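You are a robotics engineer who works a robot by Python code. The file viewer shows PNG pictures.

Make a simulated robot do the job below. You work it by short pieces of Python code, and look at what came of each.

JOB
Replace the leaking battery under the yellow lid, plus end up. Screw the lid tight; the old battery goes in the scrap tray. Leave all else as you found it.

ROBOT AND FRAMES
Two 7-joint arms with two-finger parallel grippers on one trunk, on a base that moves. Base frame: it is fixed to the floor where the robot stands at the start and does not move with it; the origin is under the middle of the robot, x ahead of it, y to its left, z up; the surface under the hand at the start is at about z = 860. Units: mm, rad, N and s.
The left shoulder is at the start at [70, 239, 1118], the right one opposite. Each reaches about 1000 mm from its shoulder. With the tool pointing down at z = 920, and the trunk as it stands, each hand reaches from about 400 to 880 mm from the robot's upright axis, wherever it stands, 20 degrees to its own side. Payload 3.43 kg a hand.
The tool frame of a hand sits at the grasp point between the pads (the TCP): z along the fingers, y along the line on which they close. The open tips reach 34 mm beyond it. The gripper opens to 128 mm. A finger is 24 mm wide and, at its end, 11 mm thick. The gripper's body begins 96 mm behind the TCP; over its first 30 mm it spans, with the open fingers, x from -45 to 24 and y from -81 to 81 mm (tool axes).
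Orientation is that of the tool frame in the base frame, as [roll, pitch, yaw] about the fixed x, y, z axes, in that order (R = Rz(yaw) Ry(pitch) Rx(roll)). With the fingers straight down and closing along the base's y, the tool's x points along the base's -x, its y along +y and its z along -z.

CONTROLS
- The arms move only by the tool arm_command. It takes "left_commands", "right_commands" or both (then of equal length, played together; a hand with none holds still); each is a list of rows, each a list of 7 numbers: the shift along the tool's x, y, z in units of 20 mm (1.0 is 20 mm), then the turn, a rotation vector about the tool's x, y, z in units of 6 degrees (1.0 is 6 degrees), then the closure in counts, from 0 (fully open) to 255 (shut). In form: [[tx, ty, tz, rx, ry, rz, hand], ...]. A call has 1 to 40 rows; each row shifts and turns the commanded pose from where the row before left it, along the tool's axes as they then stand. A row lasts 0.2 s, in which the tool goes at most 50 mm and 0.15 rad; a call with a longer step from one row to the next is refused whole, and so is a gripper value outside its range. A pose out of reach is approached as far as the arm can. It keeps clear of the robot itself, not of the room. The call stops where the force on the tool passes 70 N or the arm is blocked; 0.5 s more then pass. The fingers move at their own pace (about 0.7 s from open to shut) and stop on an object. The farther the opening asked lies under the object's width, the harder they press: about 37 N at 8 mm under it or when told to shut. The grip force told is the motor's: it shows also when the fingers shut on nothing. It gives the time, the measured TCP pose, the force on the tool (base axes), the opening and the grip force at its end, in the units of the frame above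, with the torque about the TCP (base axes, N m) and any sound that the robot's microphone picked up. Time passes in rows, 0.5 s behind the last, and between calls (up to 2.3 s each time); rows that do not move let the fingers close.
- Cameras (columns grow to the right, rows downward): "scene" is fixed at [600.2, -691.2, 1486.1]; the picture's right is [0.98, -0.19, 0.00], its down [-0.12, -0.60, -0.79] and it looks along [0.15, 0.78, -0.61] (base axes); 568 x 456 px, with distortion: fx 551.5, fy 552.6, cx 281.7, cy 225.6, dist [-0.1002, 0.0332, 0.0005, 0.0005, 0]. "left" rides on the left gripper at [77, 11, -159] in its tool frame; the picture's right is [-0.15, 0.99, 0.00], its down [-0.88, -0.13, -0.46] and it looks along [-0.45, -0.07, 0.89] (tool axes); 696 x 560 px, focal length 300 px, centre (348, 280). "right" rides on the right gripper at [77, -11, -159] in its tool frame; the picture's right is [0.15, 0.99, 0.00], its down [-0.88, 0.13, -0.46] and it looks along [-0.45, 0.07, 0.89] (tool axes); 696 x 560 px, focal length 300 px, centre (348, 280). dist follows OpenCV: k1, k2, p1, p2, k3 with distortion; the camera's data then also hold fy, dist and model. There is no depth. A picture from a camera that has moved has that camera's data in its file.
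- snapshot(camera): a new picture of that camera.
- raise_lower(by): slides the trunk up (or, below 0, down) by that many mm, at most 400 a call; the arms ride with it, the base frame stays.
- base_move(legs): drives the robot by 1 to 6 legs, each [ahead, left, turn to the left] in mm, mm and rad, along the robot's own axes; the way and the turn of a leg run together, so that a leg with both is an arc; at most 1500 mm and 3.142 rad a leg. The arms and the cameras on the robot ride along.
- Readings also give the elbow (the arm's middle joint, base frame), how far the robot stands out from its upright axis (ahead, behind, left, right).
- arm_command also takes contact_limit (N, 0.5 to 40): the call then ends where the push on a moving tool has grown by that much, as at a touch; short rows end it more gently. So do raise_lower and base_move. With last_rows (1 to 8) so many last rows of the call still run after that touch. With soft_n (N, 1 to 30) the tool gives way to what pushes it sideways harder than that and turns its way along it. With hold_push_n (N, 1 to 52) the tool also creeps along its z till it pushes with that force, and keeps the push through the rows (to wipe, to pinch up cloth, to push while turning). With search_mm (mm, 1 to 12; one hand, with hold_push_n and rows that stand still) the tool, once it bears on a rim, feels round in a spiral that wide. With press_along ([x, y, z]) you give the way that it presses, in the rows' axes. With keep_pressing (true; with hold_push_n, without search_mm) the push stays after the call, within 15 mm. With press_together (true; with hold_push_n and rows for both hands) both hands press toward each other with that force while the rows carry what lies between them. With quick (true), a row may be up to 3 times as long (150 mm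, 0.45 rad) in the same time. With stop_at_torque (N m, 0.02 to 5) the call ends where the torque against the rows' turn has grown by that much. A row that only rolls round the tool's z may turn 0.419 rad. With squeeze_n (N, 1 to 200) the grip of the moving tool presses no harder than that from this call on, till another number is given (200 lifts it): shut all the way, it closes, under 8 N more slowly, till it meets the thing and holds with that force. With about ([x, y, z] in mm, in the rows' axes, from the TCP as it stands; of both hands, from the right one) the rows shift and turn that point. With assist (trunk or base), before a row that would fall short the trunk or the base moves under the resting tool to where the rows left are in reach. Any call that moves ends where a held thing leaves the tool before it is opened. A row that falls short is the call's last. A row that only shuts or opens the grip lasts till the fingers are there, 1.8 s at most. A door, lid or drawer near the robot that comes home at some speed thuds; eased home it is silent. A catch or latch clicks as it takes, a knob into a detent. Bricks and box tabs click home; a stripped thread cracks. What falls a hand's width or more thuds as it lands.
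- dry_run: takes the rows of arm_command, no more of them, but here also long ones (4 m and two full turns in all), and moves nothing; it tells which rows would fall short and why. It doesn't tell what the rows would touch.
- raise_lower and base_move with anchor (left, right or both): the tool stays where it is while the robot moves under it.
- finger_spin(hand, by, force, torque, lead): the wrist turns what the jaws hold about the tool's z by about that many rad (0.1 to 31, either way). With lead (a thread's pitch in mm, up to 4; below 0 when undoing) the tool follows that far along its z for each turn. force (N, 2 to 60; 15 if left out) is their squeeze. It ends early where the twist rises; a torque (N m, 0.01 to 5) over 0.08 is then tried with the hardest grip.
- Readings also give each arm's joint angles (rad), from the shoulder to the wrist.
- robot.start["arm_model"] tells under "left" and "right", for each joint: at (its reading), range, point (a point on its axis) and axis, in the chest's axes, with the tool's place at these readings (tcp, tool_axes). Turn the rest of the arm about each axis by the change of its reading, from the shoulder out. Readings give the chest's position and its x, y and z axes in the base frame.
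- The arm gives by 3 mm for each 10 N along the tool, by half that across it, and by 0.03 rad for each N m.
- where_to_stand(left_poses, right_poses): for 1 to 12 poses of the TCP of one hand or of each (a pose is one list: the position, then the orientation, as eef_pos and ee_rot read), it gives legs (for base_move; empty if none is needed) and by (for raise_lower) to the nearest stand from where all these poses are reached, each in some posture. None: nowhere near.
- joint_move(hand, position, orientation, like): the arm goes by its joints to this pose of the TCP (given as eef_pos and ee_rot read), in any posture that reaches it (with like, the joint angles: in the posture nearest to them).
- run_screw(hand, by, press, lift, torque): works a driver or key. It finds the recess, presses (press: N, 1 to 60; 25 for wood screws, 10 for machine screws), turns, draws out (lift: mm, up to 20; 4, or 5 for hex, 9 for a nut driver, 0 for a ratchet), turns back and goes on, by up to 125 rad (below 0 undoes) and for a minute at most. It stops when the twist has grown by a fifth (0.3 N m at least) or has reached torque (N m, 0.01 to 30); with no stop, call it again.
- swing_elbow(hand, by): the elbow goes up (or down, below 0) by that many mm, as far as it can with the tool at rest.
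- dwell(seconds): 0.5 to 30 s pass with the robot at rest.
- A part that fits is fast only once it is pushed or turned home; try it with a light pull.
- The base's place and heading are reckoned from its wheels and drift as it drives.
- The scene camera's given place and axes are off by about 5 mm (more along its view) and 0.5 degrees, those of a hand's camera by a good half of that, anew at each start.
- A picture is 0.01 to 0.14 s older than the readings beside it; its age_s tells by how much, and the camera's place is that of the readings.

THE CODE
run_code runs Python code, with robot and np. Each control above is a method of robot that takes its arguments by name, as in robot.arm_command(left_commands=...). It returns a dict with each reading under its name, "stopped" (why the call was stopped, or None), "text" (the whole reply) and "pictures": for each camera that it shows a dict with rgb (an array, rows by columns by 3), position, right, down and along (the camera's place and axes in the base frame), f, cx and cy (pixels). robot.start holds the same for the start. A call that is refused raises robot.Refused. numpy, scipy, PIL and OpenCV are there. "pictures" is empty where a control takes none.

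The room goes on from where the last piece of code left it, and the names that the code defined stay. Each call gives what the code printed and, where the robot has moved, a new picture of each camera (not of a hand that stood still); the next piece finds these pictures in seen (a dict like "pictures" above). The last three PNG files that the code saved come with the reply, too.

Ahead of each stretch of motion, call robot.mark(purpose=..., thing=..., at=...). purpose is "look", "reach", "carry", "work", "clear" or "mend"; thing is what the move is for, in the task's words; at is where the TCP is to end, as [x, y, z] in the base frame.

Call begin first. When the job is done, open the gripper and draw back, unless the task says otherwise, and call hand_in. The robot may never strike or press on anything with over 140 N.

Request:
begin()

```text
The code runs in /workdir/runs/start0.
time: 0.0
left_eef_pos: [456.4, 329.0, 1057.7]
left_ee_rot: [-3.139, 0.0, 3.141]
left_wrist_force: [-0.1, 0.3, 0.7]
left_ft_torque: [-0.01, -0.02, -0.03]
left_gripper_width: 128.0
left_grip_force: 0.1
left_joint angles: [-0.363, 2.334, 0.49, 2.149, 2.189, -1.213, 0.792]
left_elbow: [206.5, 536.1, 1392.5]
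right_eef_pos: [518.0, -74.7, 1071.8]
right_ee_rot: [-3.14, -0.002, 3.142]
right_wrist_force: [-1.4, -0.9, 0.0]
right_ft_torque: [-0.02, -0.02, 0.01]
right_gripper_width: 127.7
right_grip_force: 0.0
right_joint angles: [1.937, 0.461, -1.515, 1.878, -1.192, 1.676, -1.696]
right_elbow: [440.2, -404.7, 1264.1]
trunk travel left (down, up): [-598.0, 342.0]
robot x, y, heading: [0.4, 5.7, -0.002]
stands out: [562.0, 299.0, 627.0, 465.0]
chest position: [3.8, 1.4, 1117.6]
chest axes: [[1.0, 0.0, -0.0035], [0.0, 1.0, -0.0008], [0.0035, 0.0008, 1.0]]
at 0 s; pictures: scene, right, left
```

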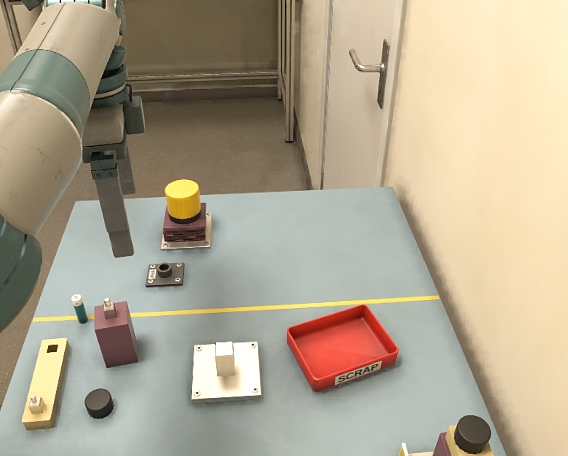

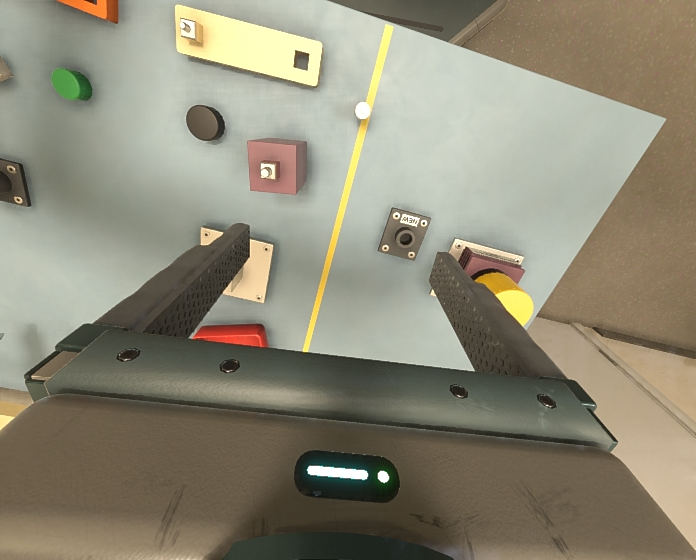

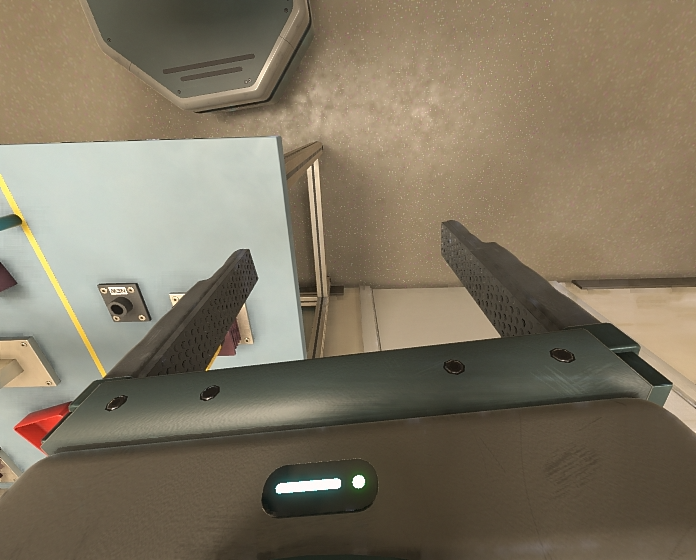

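```python
import numpy as np, cv2
from PIL import Image
P=robot.start['pictures']
for k,v in P.items():
    print(k,{a:(b if a!='rgb' else b.shape) for a,b in v.items()})
print(robot.start.keys())
def crop(p,x0,y0,x1,y1,s,name):
    im=Image.fromarray(p['rgb'] if isinstance(p,dict) else p).crop((x0,y0,x1,y1)).resize(((x1-x0)*s,(y1-y0)*s),Image.LANCZOS); im.save(name)
crop(P['scene'],40,160,260,380,5,'a.png')
crop(P['right'],330,80,560,340,4,'b.png')
crop(P['left'],0,180,280,400,4,'c.png')
print(robot.start['arm_model'])
```

```text
scene {'position': array([ 600.2, -691.2, 1486.1]), 'right': array([ 0.9809, -0.1946,  0.    ]), 'down': array([-0.1184, -0.5969, -0.7935]), 'along': array([ 0.1545,  0.7783, -0.6085]), 'f': 551.5, 'cx': 281.7, 'cy': 225.6, 'fy': 552.6, 'dist': array([-0.1002,  0.0332,  0.0005,  0.0005,  0.    ]), 'model': 'radial', 'age_s': 0.031, 'rgb': (456, 568, 3)}
right {'position': array([ 439.1,  -83.7, 1230.5]), 'right': array([-1.453e-01,  9.893e-01, -2.000e-04]), 'down': array([0.8815, 0.1296, 0.454 ]), 'along': array([ 0.4492,  0.0659, -0.8909]), 'f': 299.5, 'cx': 348.0, 'cy': 280.0, 'age_s': 0.034, 'rgb': (560, 696, 3)}
left {'position': array([ 378.8,  340.4, 1215.2]), 'right': array([ 0.1458,  0.9893, -0.002 ]), 'down': array([ 0.8808, -0.1289,  0.4557]), 'along': array([ 0.4505, -0.0682, -0.8902]), 'f': 299.5, 'cx': 348.0, 'cy': 280.0, 'age_s': 0.018, 'rgb': (560, 696, 3)}
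dict_keys(['stopped', 'text', 'time', 'left_eef_pos', 'left_ee_rot', 'left_wrist_force', 'left_ft_torque', 'left_gripper_width', 'left_grip_force', 'left_joint angles', 'left_elbow', 'right_eef_pos', 'right_ee_rot', 'right_wrist_force', 'right_ft_torque', 'right_gripper_width', 'right_grip_force', 'right_joint angles', 'right_elbow', 'trunk travel left (down, up)', 'robot x, y, heading', 'stands out', 'chest position', 'chest axes', 'pictures', 'arm_model'])
{'left': {'at': [-0.36285, 2.33438, 0.49026, 2.14815, 2.18864, -1.21283, 0.79273], 'range': [[-1.15192, 2.96706], [-0.40143, 2.56563], [-2.56563, 2.56563], [0.03491, 2.51327], [-2.86234, 2.86234], [-2.00713, 2.00713], [-3.00197, 3.00197]], 'point': [[66.0, 162.3, 0.7], [66.0, 238.5, 0.8], [97.3, 331.3, 84.1], [201.0, 537.1, 278.6], [295.6, 479.2, 259.1], [446.5, 326.6, 179.7], [446.9, 326.6, 124.7]], 'axis': [[0.0, -1.0, -0.0008], [0.9362, 0.0003, -0.3516], [-0.2431, -0.7219, -0.6479], [0.2168, 0.6106, -0.7617], [-0.6596, 0.6668, 0.3469], [-0.7122, -0.7019, -0.005], [-0.0062, -0.0008, 1.0]], 'slides': [False, False, False, False, False, False, False], 'tcp': [448.0, 326.8, -56.3], 'tool_axes': [[-1.0, 0.0001, -0.0062], [0.0001, 1.0, 0.0008], [0.0062, 0.0008, -1.0]]}, 'right': {'at': [1.93766, 0.46094, -1.51425, 1.8771, -1.19171, 1.67604, -1.69576], 'range': [[-1.15192, 2.96706], [-0.40143, 2.56563], [-2.56563, 2.56563], [0.03491, 2.51327], [-2.86234, 2.86234], [-2.00713, 2.00713], [-3.00197, 3.00197]], 'point': [[66.0, -164.2, 0.5], [66.0, -240.4, 0.4], [173.3, -297.6, 42.0], [436.5, -401.9, 146.1], [479.7, -300.7, 169.8], [507.9, -74.8, 194.2], [508.3, -74.8, 139.2]], 'axis': [[0.0, -1.0, -0.0008], [0.3621, 0.0008, -0.9322], [0.8349, -0.4451, 0.3239], [-0.3849, -0.0514, 0.9215], [0.1234, 0.9866, 0.1066], [-0.9922, 0.1247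, -0.0059], [0.0061, 0.0008, -1.0]], 'slides': [False, False, False, False, False, False, False], 'tcp': [509.4, -74.7, -41.8], 'tool_axes': [[-1.0, 0.0001, -0.0061], [0.0001, 1.0, 0.0008], [0.0061, 0.0008, -1.0]]}}
at 0 s; pictures: a.png, b.png, c.png
```

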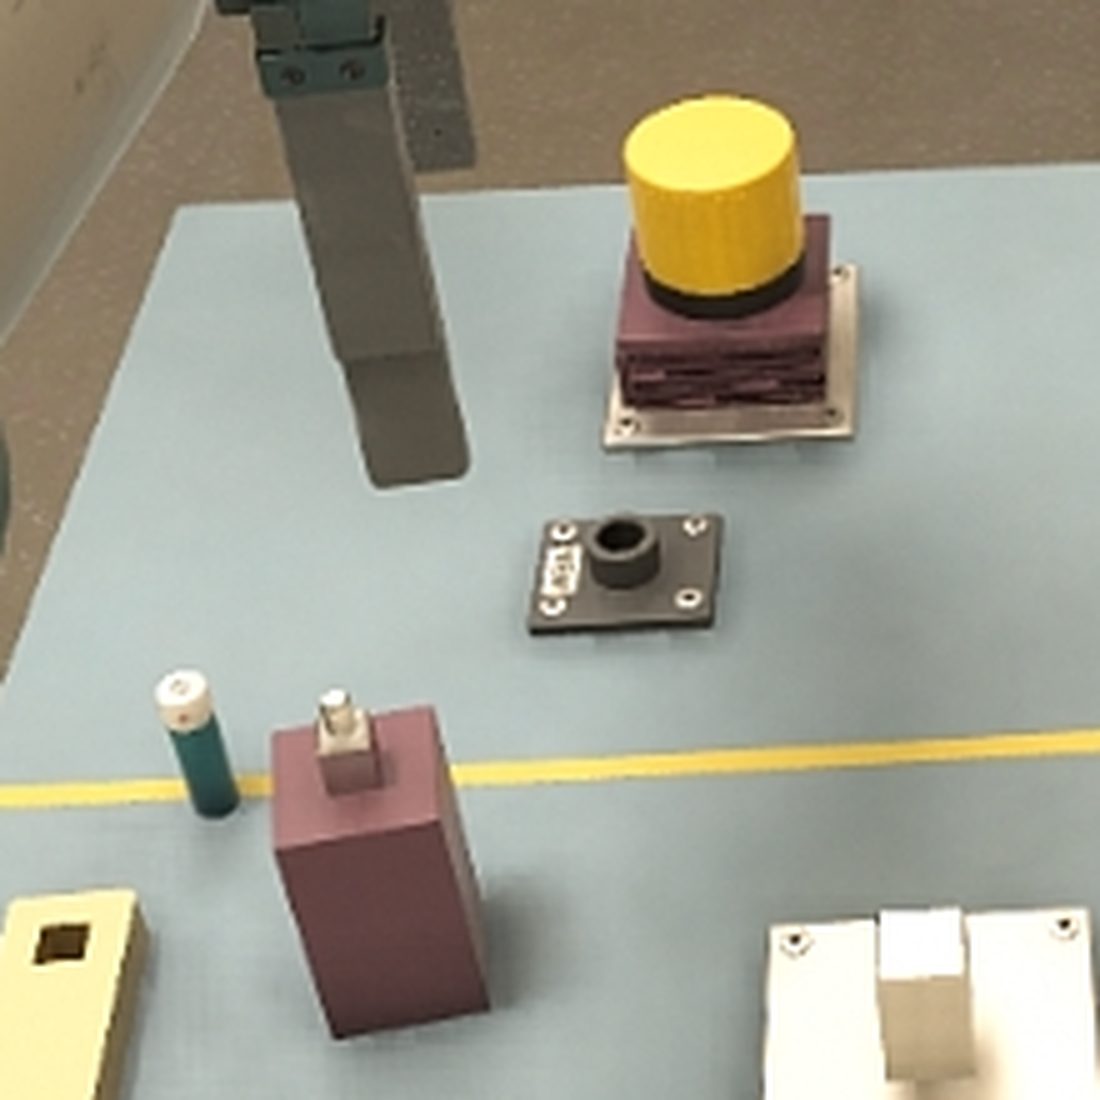

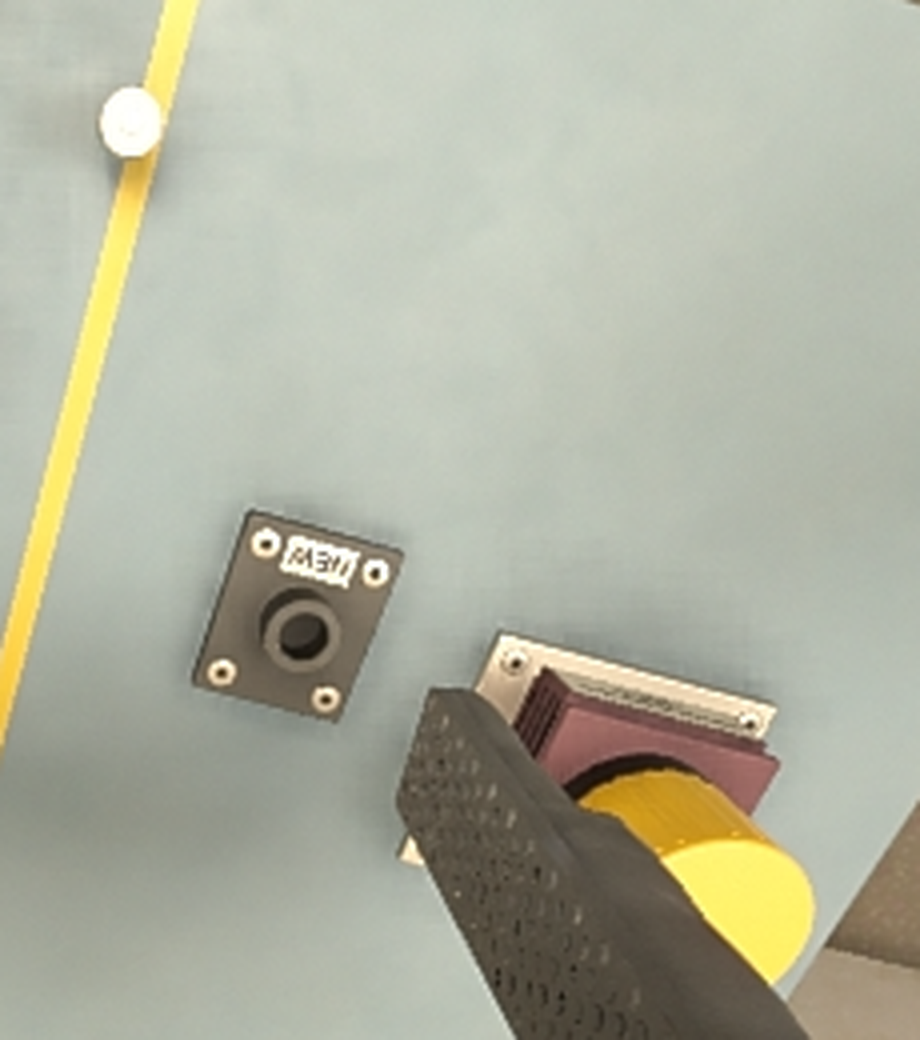

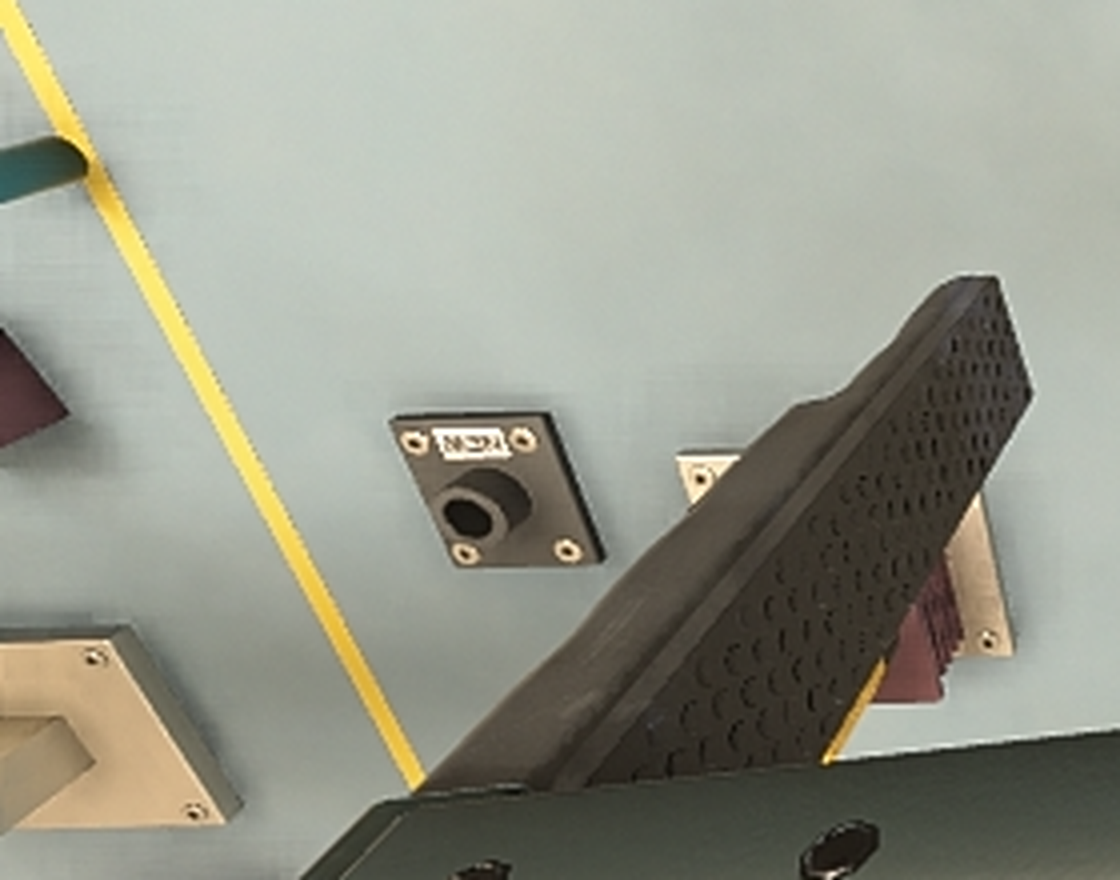

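```python
def snap(cam,n=1):
    ims=[];p=None
    for i in range(n):
        r=robot.snapshot(camera=cam); p=r['pictures'][cam]; ims.append(p['rgb'].astype(float))
    p=dict(p); p['rgb']=np.clip(np.mean(ims,0),0,255).astype(np.uint8)
    return p
S0=snap('scene',6); R0=snap('right',4); L0=snap('left',4)
crop(S0,60,280,110,335,18,'a.png')
crop(R0,0,0,348,280,3,'b.png')
crop(S0,270,280,568,456,4,'c.png')
```

```text
at 0 s; pictures: a.png, b.png, c.png
```

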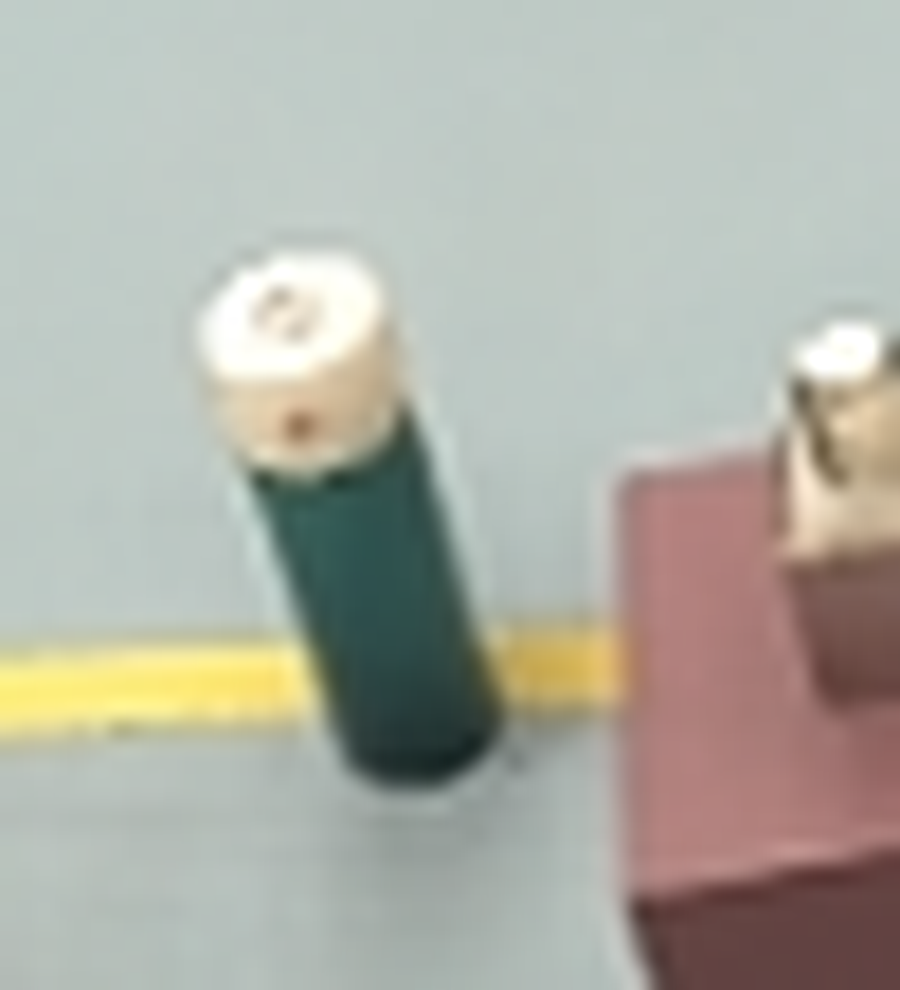

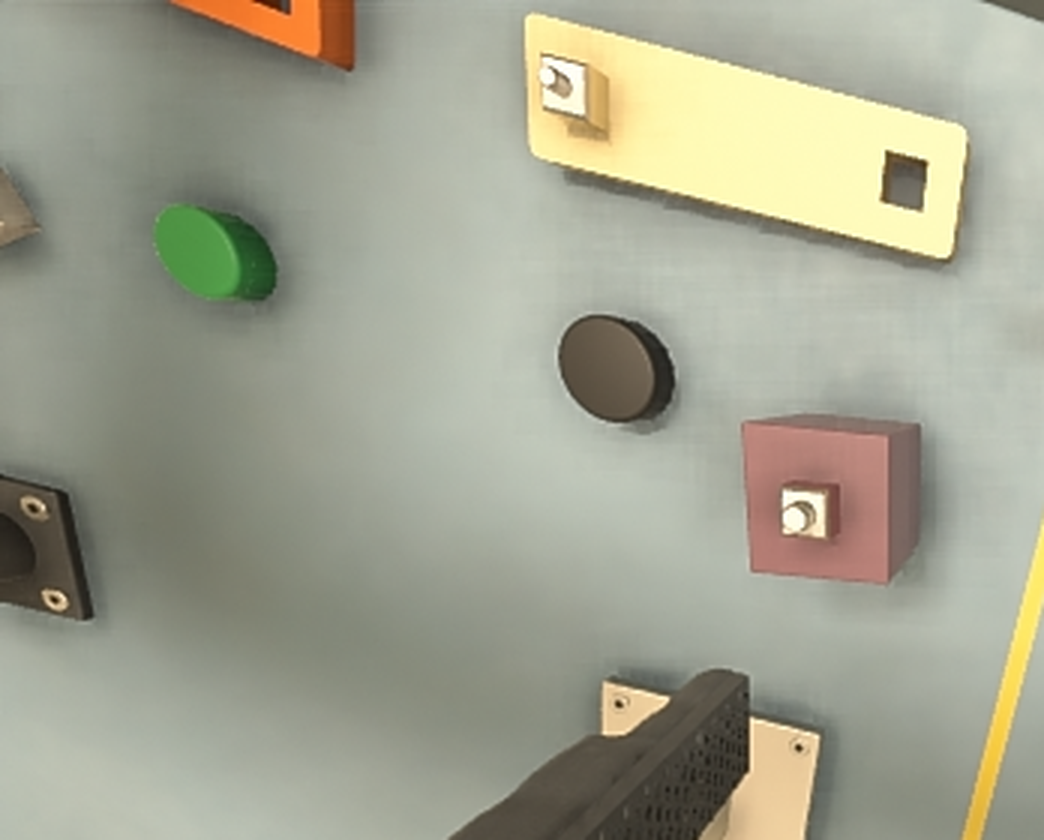

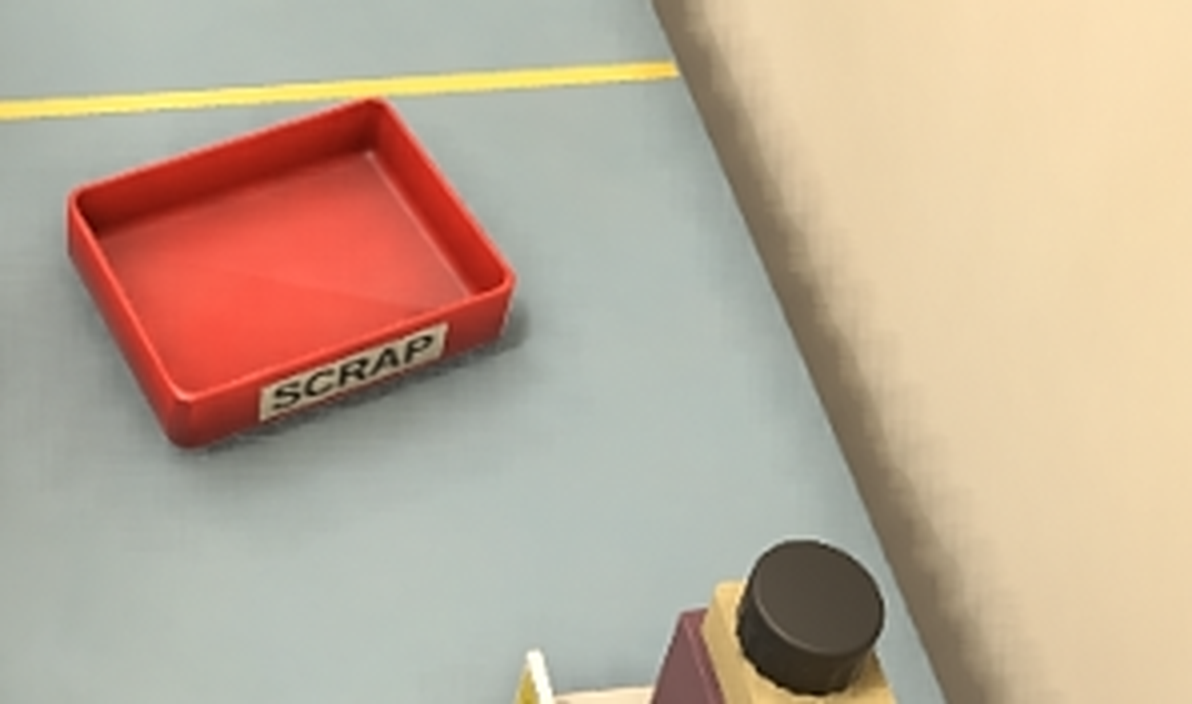

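```python
from scipy.spatial.transform import Rotation as Rot
from scipy.optimize import least_squares
def ray(p,u,v):
    fx=p['f'];fy=p.get('fy',fx)
    if 'dist' in p:
        K=np.array([[fx,0,p['cx']],[0,fy,p['cy']],[0,0,1]])
        x,y=cv2.undistortPoints(np.array([[[u,v]]],float),K,np.array(p['dist']))[0,0]
    else: x=(u-p['cx'])/fx;y=(v-p['cy'])/fy
    d=np.array(p['along'])+x*np.array(p['right'])+y*np.array(p['down'])
    return np.array(p['position'],float),d/np.linalg.norm(d)
def onz(p,u,v,z):
    o,d=ray(p,u,v); return o+d*(z-o[2])/d[2]
def proj(p,X):
    X=np.atleast_2d(X)-np.array(p['position'])
    z=X@np.array(p['along']);x=X@np.array(p['right'])/z;y=X@np.array(p['down'])/z
    if 'dist' in p:
        k1,k2,p1,p2,k3=p['dist'];r2=x*x+y*y;g=1+k1*r2+k2*r2*r2+k3*r2**3
        x,y=x*g+2*p1*x*y+p2*(r2+2*x*x),y*g+p1*(r2+2*y*y)+2*p2*x*y
    return np.stack([p['cx']+p['f']*x,p['cy']+p.get('fy',p['f'])*y],-1)
def tri(*obs):
    A=np.zeros((3,3));b=np.zeros(3);rs=[]
    for p,u,v in obs:
        o,d=ray(p,u,v);M=np.eye(3)-np.outer(d,d);A+=M;b+=M@o;rs.append((o,M))
    X=np.linalg.solve(A,b)
    return X.round(1),[round(float(np.linalg.norm(M@(X-o))),1) for o,M in rs]
# crop px -> picture px
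cs=lambda x,y:(40+x/5-.5,160+y/5-.5); cr=lambda x,y:(330+x/4-.5,80+y/4-.5); cl=lambda x,y:(x/4-.5,180+y/4-.5)
s,r,l=P['scene'],P['right'],P['left']
print('NEW screws')
for a,b,c in [((552,606),(265,543),(414,442)),((564,530),(375,573),(523,440)),((695,525),(325,698),(568,550)),((688,598),(221,672),(464,553))]:
    print(tri((s,*cs(*a)),(r,*cr(*b)),(l,*cl(*c))), tri((r,*cr(*b)),(l,*cl(*c))))
print('holder',tri((s,*cs(622,537)),(r,*cr(303,636)),(l,*cl(467,518))))
print('plate screw',tri((s,*cs(626,425)),(r,*cr(514,661)),(l,*cl(701,478))))
print('plate screw',tri((s,*cs(840,272)),(l,*cl(988,640))))
print('plate screw',onz(r,*cr(750,721),864),onz(s,*cs(832,414),864))
print('batt top',tri((s,*cs(181,687)),(r,*cr(131,122))))
print('lid top',tri((s,*cs(710,143)),(r,*cr(735,915))))
for uv in [(288,328),(364,304),(398,349),(315,380)]: print('tray',onz(s,*uv,890))
crop(S0,150,170,225,260,12,'a.png')
crop(R0,420,225,550,340,8,'b.png')
```

```text
NEW screws
(array([520.9, -10.1, 871.6]), [4.3, 4.4, 2.6]) (array([524.3, -12. , 866.4]), [1.4, 1.4])
(array([525.3,  25.8, 871.8]), [4.4, 4.7, 2.7]) (array([528.9,  24. , 865.9]), [1.2, 1.2])
(array([568.4,  20.5, 871.5]), [3.9, 4.2, 2.7]) (array([572.3,  18.7, 865.9]), [0.9, 0.9])
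(array([564.2, -15. , 872. ]), [3.6, 3.9, 2.5]) (array([567.8, -16.9, 867. ]), [1.1, 1.1])
holder (array([545. ,   5.1, 883.9]), [3.7, 3.9, 2.4])
plate screw (array([547.4,  77.7, 871.3]), [4.5, 4.8, 2.8])
plate screw (array([625.9, 156.3, 872.5]), [0.0, 0.0])
plate screw [561.41541869 160.99151094 864.        ] [615.74519112  82.86538777 864.        ]
batt top (array([419. , -74.2, 919. ]), [4.5, 4.5])
lid top (array([583.9, 115.5, 961.4]), [1.4, 1.4])
tray [ 713.51761427 -166.76479712  890.        ]
tray [ 835.31192497 -142.49118402  890.        ]
tray [ 854.98668971 -235.02692019  890.        ]
tray [ 729.76163005 -262.4091606   890.        ]
at 0 s; pictures: a.png, b.png
```

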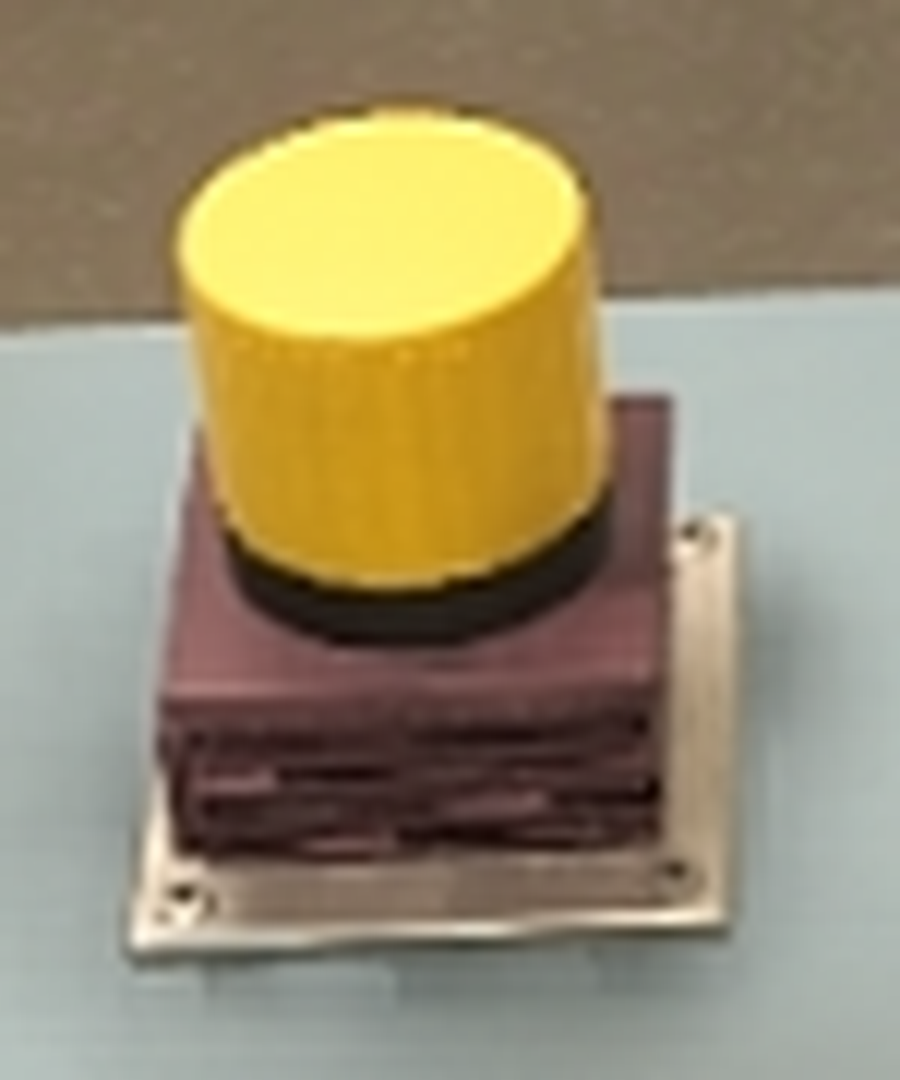

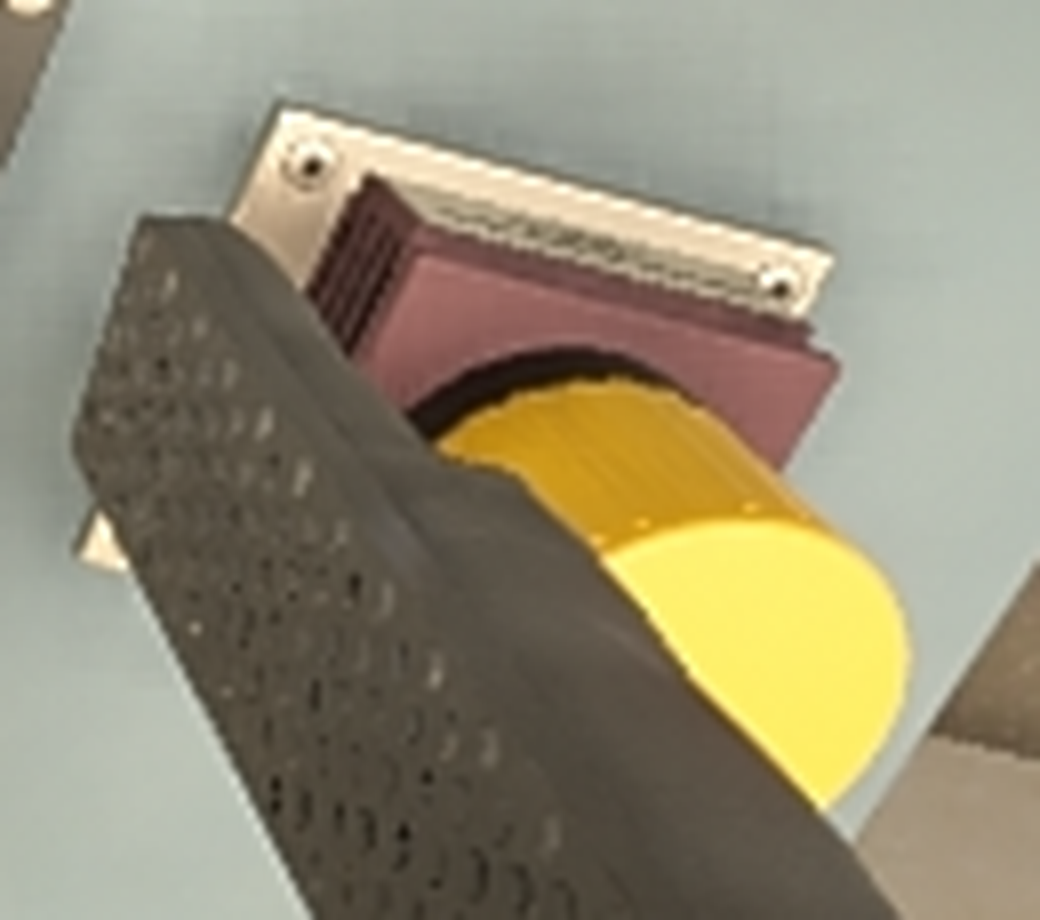

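```python
def Rm(rpy): return Rot.from_euler('xyz',rpy).as_matrix()
ST=robot.start
def over(p,pts,box,s,name,lines=()):
    x0,y0,x1,y1=box
    im=np.array(Image.fromarray(p['rgb']).crop(box).resize(((x1-x0)*s,(y1-y0)*s),Image.BICUBIC))
    for u,v in pts:
        cv2.drawMarker(im,(int((u+.5-x0)*s),int((v+.5-y0)*s)),(255,0,0),cv2.MARKER_CROSS,10,1)
    for L in lines:
        q=((np.array(L)+.5-[x0,y0])*s).astype(np.int32)
        cv2.polylines(im,[q],False,(0,0,255),1,cv2.LINE_AA)
    Image.fromarray(im).save(name)
for h,p,n in (('left',L0,'a.png'),('right',R0,'b.png')):
    T=np.array(ST[h+'_eef_pos']);R=Rm(ST[h+'_ee_rot'])
    print(h,R.T@(p['position']-T),R.T@p['right'],R.T@p['down'],R.T@p['along'])
    pts=[T+R@np.array([x,y,z]) for y in(-64,64) for x in (-12,0,12) for z in (34,0,-40)]
    uv=proj(p,pts)
    q=dict(p);q['rgb']=(255*(p['rgb']/255.)**.6).astype(np.uint8)
    over(q,uv,(170,200,540,380),4,n)
```

```text
left [  77.60674262   10.94562744 -157.52890763] [-1.45213662e-01  9.89388095e-01 -5.65139622e-04] [-0.88087624 -0.12955901 -0.45536563] [-0.45054034 -0.06562479  0.89037313]
right [  79.22090155   -9.22035043 -158.52739162] [ 0.14489631  0.98935863 -0.00108591] [-0.88064296  0.12851488 -0.45596745] [-0.45100771  0.06713439  0.88989397]
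at 0 s; pictures: a.png, b.png
```

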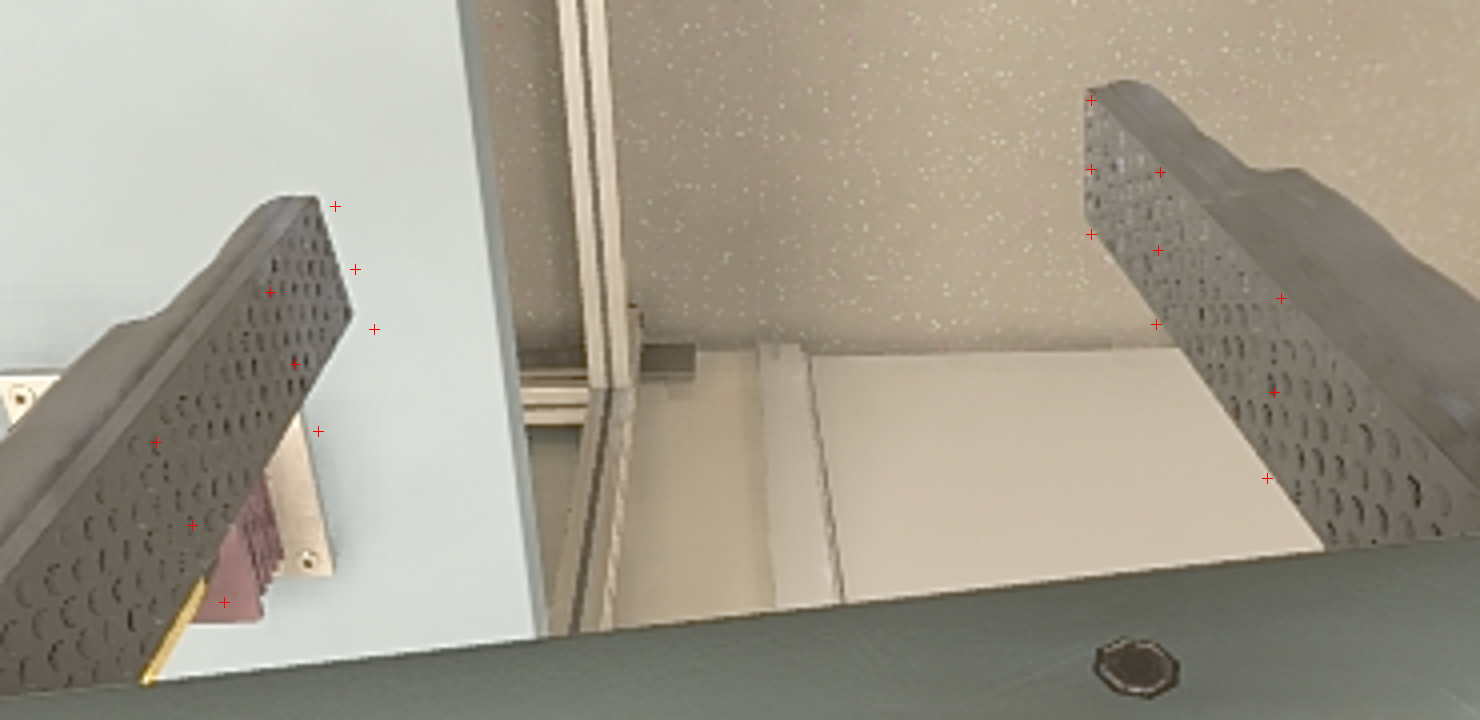

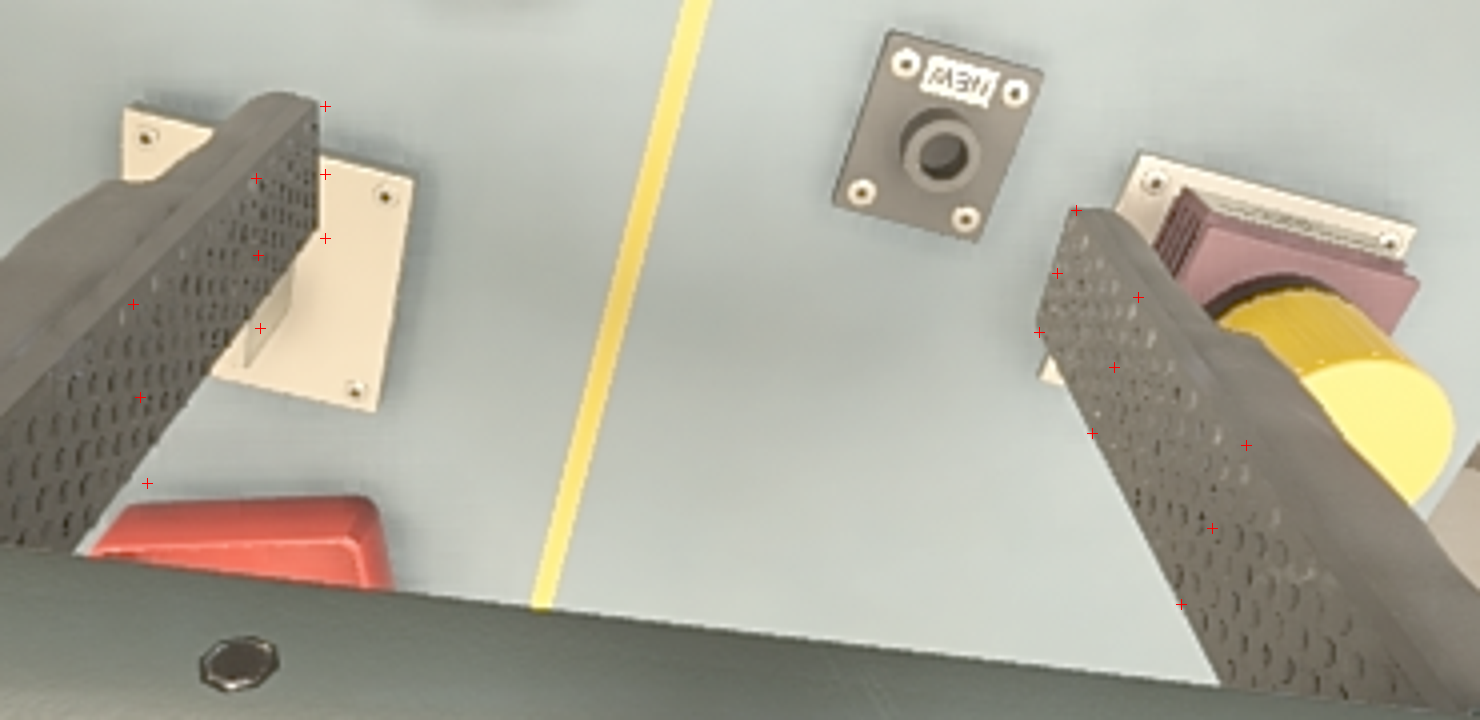

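```python
from scipy.spatial.transform import Slerp
from scipy.interpolate import PchipInterpolator
LAST=dict(ST); GRIP={'left':0,'right':0}
def Rdown(yaw=0.): return Rot.from_euler('z',yaw).as_matrix()@np.diag([-1.,1,-1])
def pose(h): return np.array(LAST[h+'_eef_pos'],float),Rm(LAST[h+'_ee_rot'])
def cnt(w): return float(np.clip(255*(1-w/128.),0,255))
def smooth_path(pts,rad):
    pts=[np.array(p,float) for p in pts];out=[pts[0]]
    for i in range(1,len(pts)-1):
        a,b,c=pts[i-1],pts[i],pts[i+1]
        la,lc=np.linalg.norm(a-b),np.linalg.norm(c-b)
        r=rad[i-1] if hasattr(rad,'__len__') else rad
        A=b+(a-b)/la*min(r,la*(1 if i==1 else .5));C=b+(c-b)/lc*min(r,lc*(1 if i==len(pts)-2 else .5))
        for t in np.linspace(0,1,16): out.append((1-t)**2*A+2*t*(1-t)*b+t*t*C)
    out.append(pts[-1]);return np.array(out)
def plan(h,pts,R1=None,g=None,v=35,rad=40,n=None,rspan=(0,1),gspan=(0,1),w=.12,start=None):
    p0,R0_=start if start is not None else pose(h)
    if R1 is None: R1=R0_
    path=smooth_path([p0]+list(pts),rad)
    s=np.r_[0,np.cumsum(np.linalg.norm(np.diff(path,axis=0),axis=1))]
    rv=Rot.from_matrix(R0_.T@R1).as_rotvec();ang=np.linalg.norm(rv)
    if n is None: n=int(max(2,np.ceil(1.5*s[-1]/v),np.ceil(1.5*ang/w/(rspan[1]-rspan[0]))))
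    g0=GRIP[h];g=g0 if g is None else g
    rows=[];pp,Rp=p0,R0_
    for i in range(1,n+1):
        t=i/n;e=3*t*t-2*t**3
        p=np.array([np.interp(e*s[-1],s,path[:,k]) for k in range(3)])
        er=np.clip((e-rspan[0])/(rspan[1]-rspan[0]),0,1);eg=np.clip((e-gspan[0])/(gspan[1]-gspan[0]),0,1)
        R=R0_@Rot.from_rotvec(rv*er).as_matrix()
        rows.append([*(Rp.T@(p-pp)/20),*(Rot.from_matrix(Rp.T@R).as_rotvec()/np.radians(6)),g0+(g-g0)*eg])
        pp,Rp=p,R
    return [[float(x) for x in r] for r in rows]
def show(r,hs=('left','right')):
    print('t',r.get('time'),'stopped:',r['stopped'])
    for h in hs: print(' ',h,*[f"{k}={r[h+'_'+k]}" for k in('eef_pos','ee_rot','wrist_force','ft_torque','gripper_width','grip_force','joint angles') if h+'_'+k in r])
    for k in r:
        if k not in ST: print('  ',k,':',r[k])
def upd(r):
    LAST.update({k:v for k,v in r.items() if k!='pictures'});return r
def run(left=None,right=None,**kw):
    a={}
    if left is not None:a['left_commands']=left
    if right is not None:a['right_commands']=right
    r=upd(robot.arm_command(**a,**kw))
    if left is not None:GRIP['left']=left[-1][6]
    if right is not None:GRIP['right']=right[-1][6]
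    show(r,[h for h,x in(('left',left),('right',right)) if x is not None]);return r
def still(h,n,g=None): return [[0,0,0,0,0,0,GRIP[h] if g is None else g] for _ in range(n)]
tgt=[575,122,1022]
rows=plan('left',[tgt],Rdown(0),g=cnt(95))
print(robot.dry_run(left_commands=rows)['text'])
robot.mark(purpose='reach',thing='yellow lid',at=[586,117,962])
r=run(left=rows); print(r['text'])
L1=snap('left',4);R1=snap('right',3);S1=snap('scene',4);PL1=pose('left')
```

```text
left hand would fall short: row 10, 11 (row 10: joint 1, 2 at its end (1 is at the shoulder); short by 18.0 mm and 0.0 rad; another posture of the arm reaches the last pose; with assist the robot looks for a place from which the rows are in reach)
t 3.5 stopped: None
  left eef_pos=[561.8, 142.2, 1025.1] ee_rot=[-3.14, 0.006, -3.141] wrist_force=[0.9, 0.3, -0.1] ft_torque=[-0.02, -0.01, 0.01] gripper_width=95.0 grip_force=0.0 joint angles=[-1.15, 2.557, 1.395, 1.854, 1.915, -1.532, 1.234]
   left hand out of reach, approached as far as the arm can : row 10 (row 10: joint 1, 2 at its end (1 is at the shoulder); short by 18.0 mm and 0.0 rad)
   left joints allow a turn about the tool's z of : [4.189, -1.745]
time: 3.5
left_eef_pos: [561.8, 142.2, 1025.1]
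left_ee_rot: [-3.14, 0.006, -3.141]
left_wrist_force: [0.9, 0.3, -0.1]
left_ft_torque: [-0.02, -0.01, 0.01]
left_gripper_width: 95.0
left_grip_force: 0.0
left_joint angles: [-1.15, 2.557, 1.395, 1.854, 1.915, -1.532, 1.234]
left_elbow: [413.7, 446.8, 1262.6]
left hand out of reach, approached as far as the arm can: row 10 (row 10: joint 1, 2 at its end (1 is at the shoulder); short by 18.0 mm and 0.0 rad)
right_eef_pos: [518.0, -75.2, 1072.0]
right_ee_rot: [-3.14, -0.002, 3.142]
right_wrist_force: [-1.1, 0.5, 0.8]
right_ft_torque: [-0.01, 0.0, 0.0]
right_gripper_width: 127.7
right_grip_force: 0.1
right_joint angles: [1.941, 0.461, -1.513, 1.878, -1.189, 1.679, -1.695]
right_elbow: [440.2, -404.7, 1264.1]
left joints allow a turn about the tool's z of: [4.189, -1.745]
trunk travel left (down, up): [-598.0, 342.0]
robot x, y, heading: [0.4, 5.7, -0.002]
stands out: [611.0, 299.0, 522.0, 466.0]
chest position: [5.7, 0.1, 1117.3]
chest axes: [[1.0, 0.0, -0.0043], [0.0, 1.0, -0.0002], [0.0043, 0.0002, 1.0]]
at 4 s; pictures: scene, left
```

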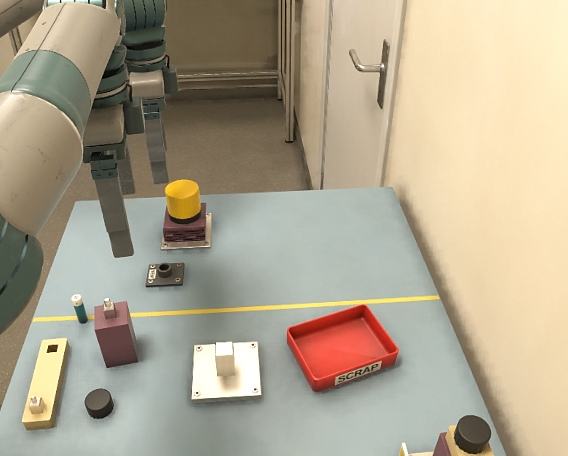

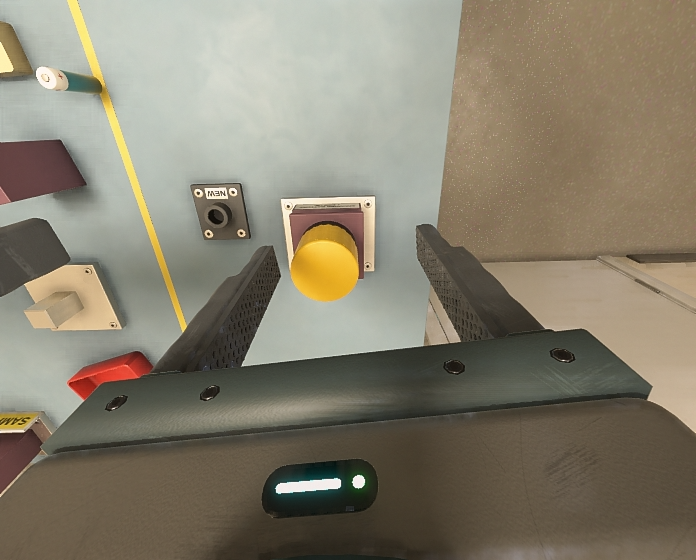

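```python
crop(L1,180,170,400,320,6,'a.png')
crop(L1,20,50,120,110,10,'b.png')
AM=ST['arm_model']
def fk(h,q,chest=None,full=False):
    m=AM[h];T=np.eye(4);pts=[]
    for i in range(7):
        a=np.array(m['axis'][i]);a=a/np.linalg.norm(a);p=np.array(m['point'][i])
        pts.append(T[:3,:3]@p+T[:3,3])
        R=Rot.from_rotvec(a*(q[i]-m['at'][i])).as_matrix();E=np.eye(4);E[:3,:3]=R;E[:3,3]=p-R@p;T=T@E
    C=np.array(LAST['chest axes']).T;c=np.array(LAST['chest position']) if chest is None else chest
    pos=C@(T[:3,:3]@np.array(m['tcp'])+T[:3,3])+c;R=C@T[:3,:3]@np.array(m['tool_axes']).T
    if full: return pos,R,[C@p+c for p in pts]
    return pos,R
print(fk('left',LAST['left_joint angles']),fk('right',LAST['right_joint angles']))
def ik(h,pos,R,q0,wq=.3):
    rg=np.array(AM[h]['range']);q0=np.clip(q0,rg[:,0]+1e-3,rg[:,1]-1e-3)
    def f(q):
        p,Q=fk(h,q);return np.r_[p-pos,300*Rot.from_matrix(Q@R.T).as_rotvec(),wq*(q-q0)]
    s=least_squares(f,q0,bounds=(rg[:,0],rg[:,1]));return s.x,np.linalg.norm(s.fun[:6])
rng=np.random.default_rng(0);rg=np.array(AM['left']['range']);sol=[]
for i in range(60):
    q,e=ik('left',np.array([586,117,962.]),Rdown(0),rng.uniform(rg[:,0],rg[:,1]))
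    if e<1: sol.append(q)
for q in sorted(sol,key=lambda q:q[0]): print(q.round(2),fk('left',q,full=True)[2][3].round())
for t in ([586,117,1015],[586,117,962]):
    print(robot.dry_run(left_commands=plan('left',[t],Rdown(0)))['text'])
print(robot.where_to_stand(left_poses=[[586,117,962,np.pi,0,np.pi],[586,117,1030,np.pi,0,np.pi]],right_poses=[[586,117,960,np.pi,0,np.pi],[420,-76,925,np.pi,0,np.pi],[785,-200,930,np.pi,0,np.pi]])['text'])
```

```text
(array([ 559.12126537,  140.6558955 , 1028.62537378]), array([[-9.99996418e-01, -1.62922755e-03,  7.83796772e-03],
       [-1.63632805e-03,  9.99999002e-01, -1.54353535e-04],
       [-7.83778258e-03, -1.67753144e-04, -9.99998077e-01]])) (array([ 514.05156291,  -75.02924384, 1075.11567052]), array([[-1.00002402e+00, -5.92616162e-04,  2.70254876e-03],
       [-6.01820508e-04,  9.99999349e-01, -1.27865541e-03],
       [-2.70186127e-03, -1.28086174e-03, -1.00002372e+00]]))
[ 1.38  0.45 -1.07  1.79 -1.66  2.01 -1.87] [ 465.  400. 1058.]
[ 1.38  0.45 -1.07  1.79  1.48 -2.01  1.27] [ 465.  400. 1058.]
[ 1.38  0.45 -1.07  1.79  1.48 -2.01  1.27] [ 465.  400. 1058.]
[ 1.38  0.45 -1.07  1.79  1.48 -2.01  1.27] [ 465.  400. 1058.]
[ 1.38  0.45 -1.07  1.79  1.48 -2.01  1.27] [ 465.  400. 1058.]
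[ 1.38  0.45 -1.07  1.79  1.48 -2.01  1.27] [ 465.  400. 1058.]
[ 1.38  0.45 -1.07  1.79  1.48 -2.01  1.27] [ 465.  400. 1058.]
[ 1.38  0.45 -1.07  1.79  1.48 -2.01  1.27] [ 465.  400. 1058.]
[ 1.51  0.5  -1.27  1.79 -1.56  1.85 -1.86] [ 462.  417. 1105.]
[ 1.58  0.52 -1.36  1.79 -1.52  1.78 -1.86] [ 460.  423. 1128.]
[ 1.62  0.52 -1.42  1.79  1.65 -1.73  1.27] [ 458.  425. 1142.]
[ 1.7   0.53 -1.54  1.79 -1.44  1.64 -1.88] [ 454.  427. 1170.]
[ 1.83  0.52 -1.71  1.79  1.78 -1.51  1.24] [ 447.  425. 1211.]
[ 1.91  0.51 -1.84  1.79 -1.3   1.42 -1.92] [ 441.  420. 1241.]
[ 1.92  0.51 -1.85  1.79  1.85 -1.41  1.22] [ 441.  419. 1243.]
[ 1.99  0.49 -1.94  1.79 -1.24  1.34 -1.95] [ 436.  412. 1265.]
[ 2.    0.48 -1.96  1.79  1.91 -1.32  1.19] [ 435.  411. 1270.]
[ 2.01  0.48 -1.97  1.79 -1.23  1.32 -1.96] [ 434.  410. 1272.]
[ 2.22  0.35 -2.31  1.79  2.15 -1.05  1.04] [ 411.  363. 1350.]
[ 2.36  0.2  -2.56  1.79 -0.73  0.86 -2.29] [ 390.  306. 1398.]
left hand would fall short: row 1, 2 (row 1: joint 1, 2 at its end (1 is at the shoulder); short by 17.0 mm and 0.0 rad; another posture of the arm reaches the last pose; with assist the robot looks for a place from which the rows are in reach)
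left hand would fall short: row 1, 2, 3, 4 (row 1: joint 1, 2 at its end (1 is at the shoulder); short by 6.0 mm and 0.0 rad; another posture of the arm reaches the last pose; with assist the robot looks for a place from which the rows are in reach)
legs: [[150.0, -75.0, 0.0]]
by: -100.0
at 4 s; pictures: scene, a.png, b.png
```

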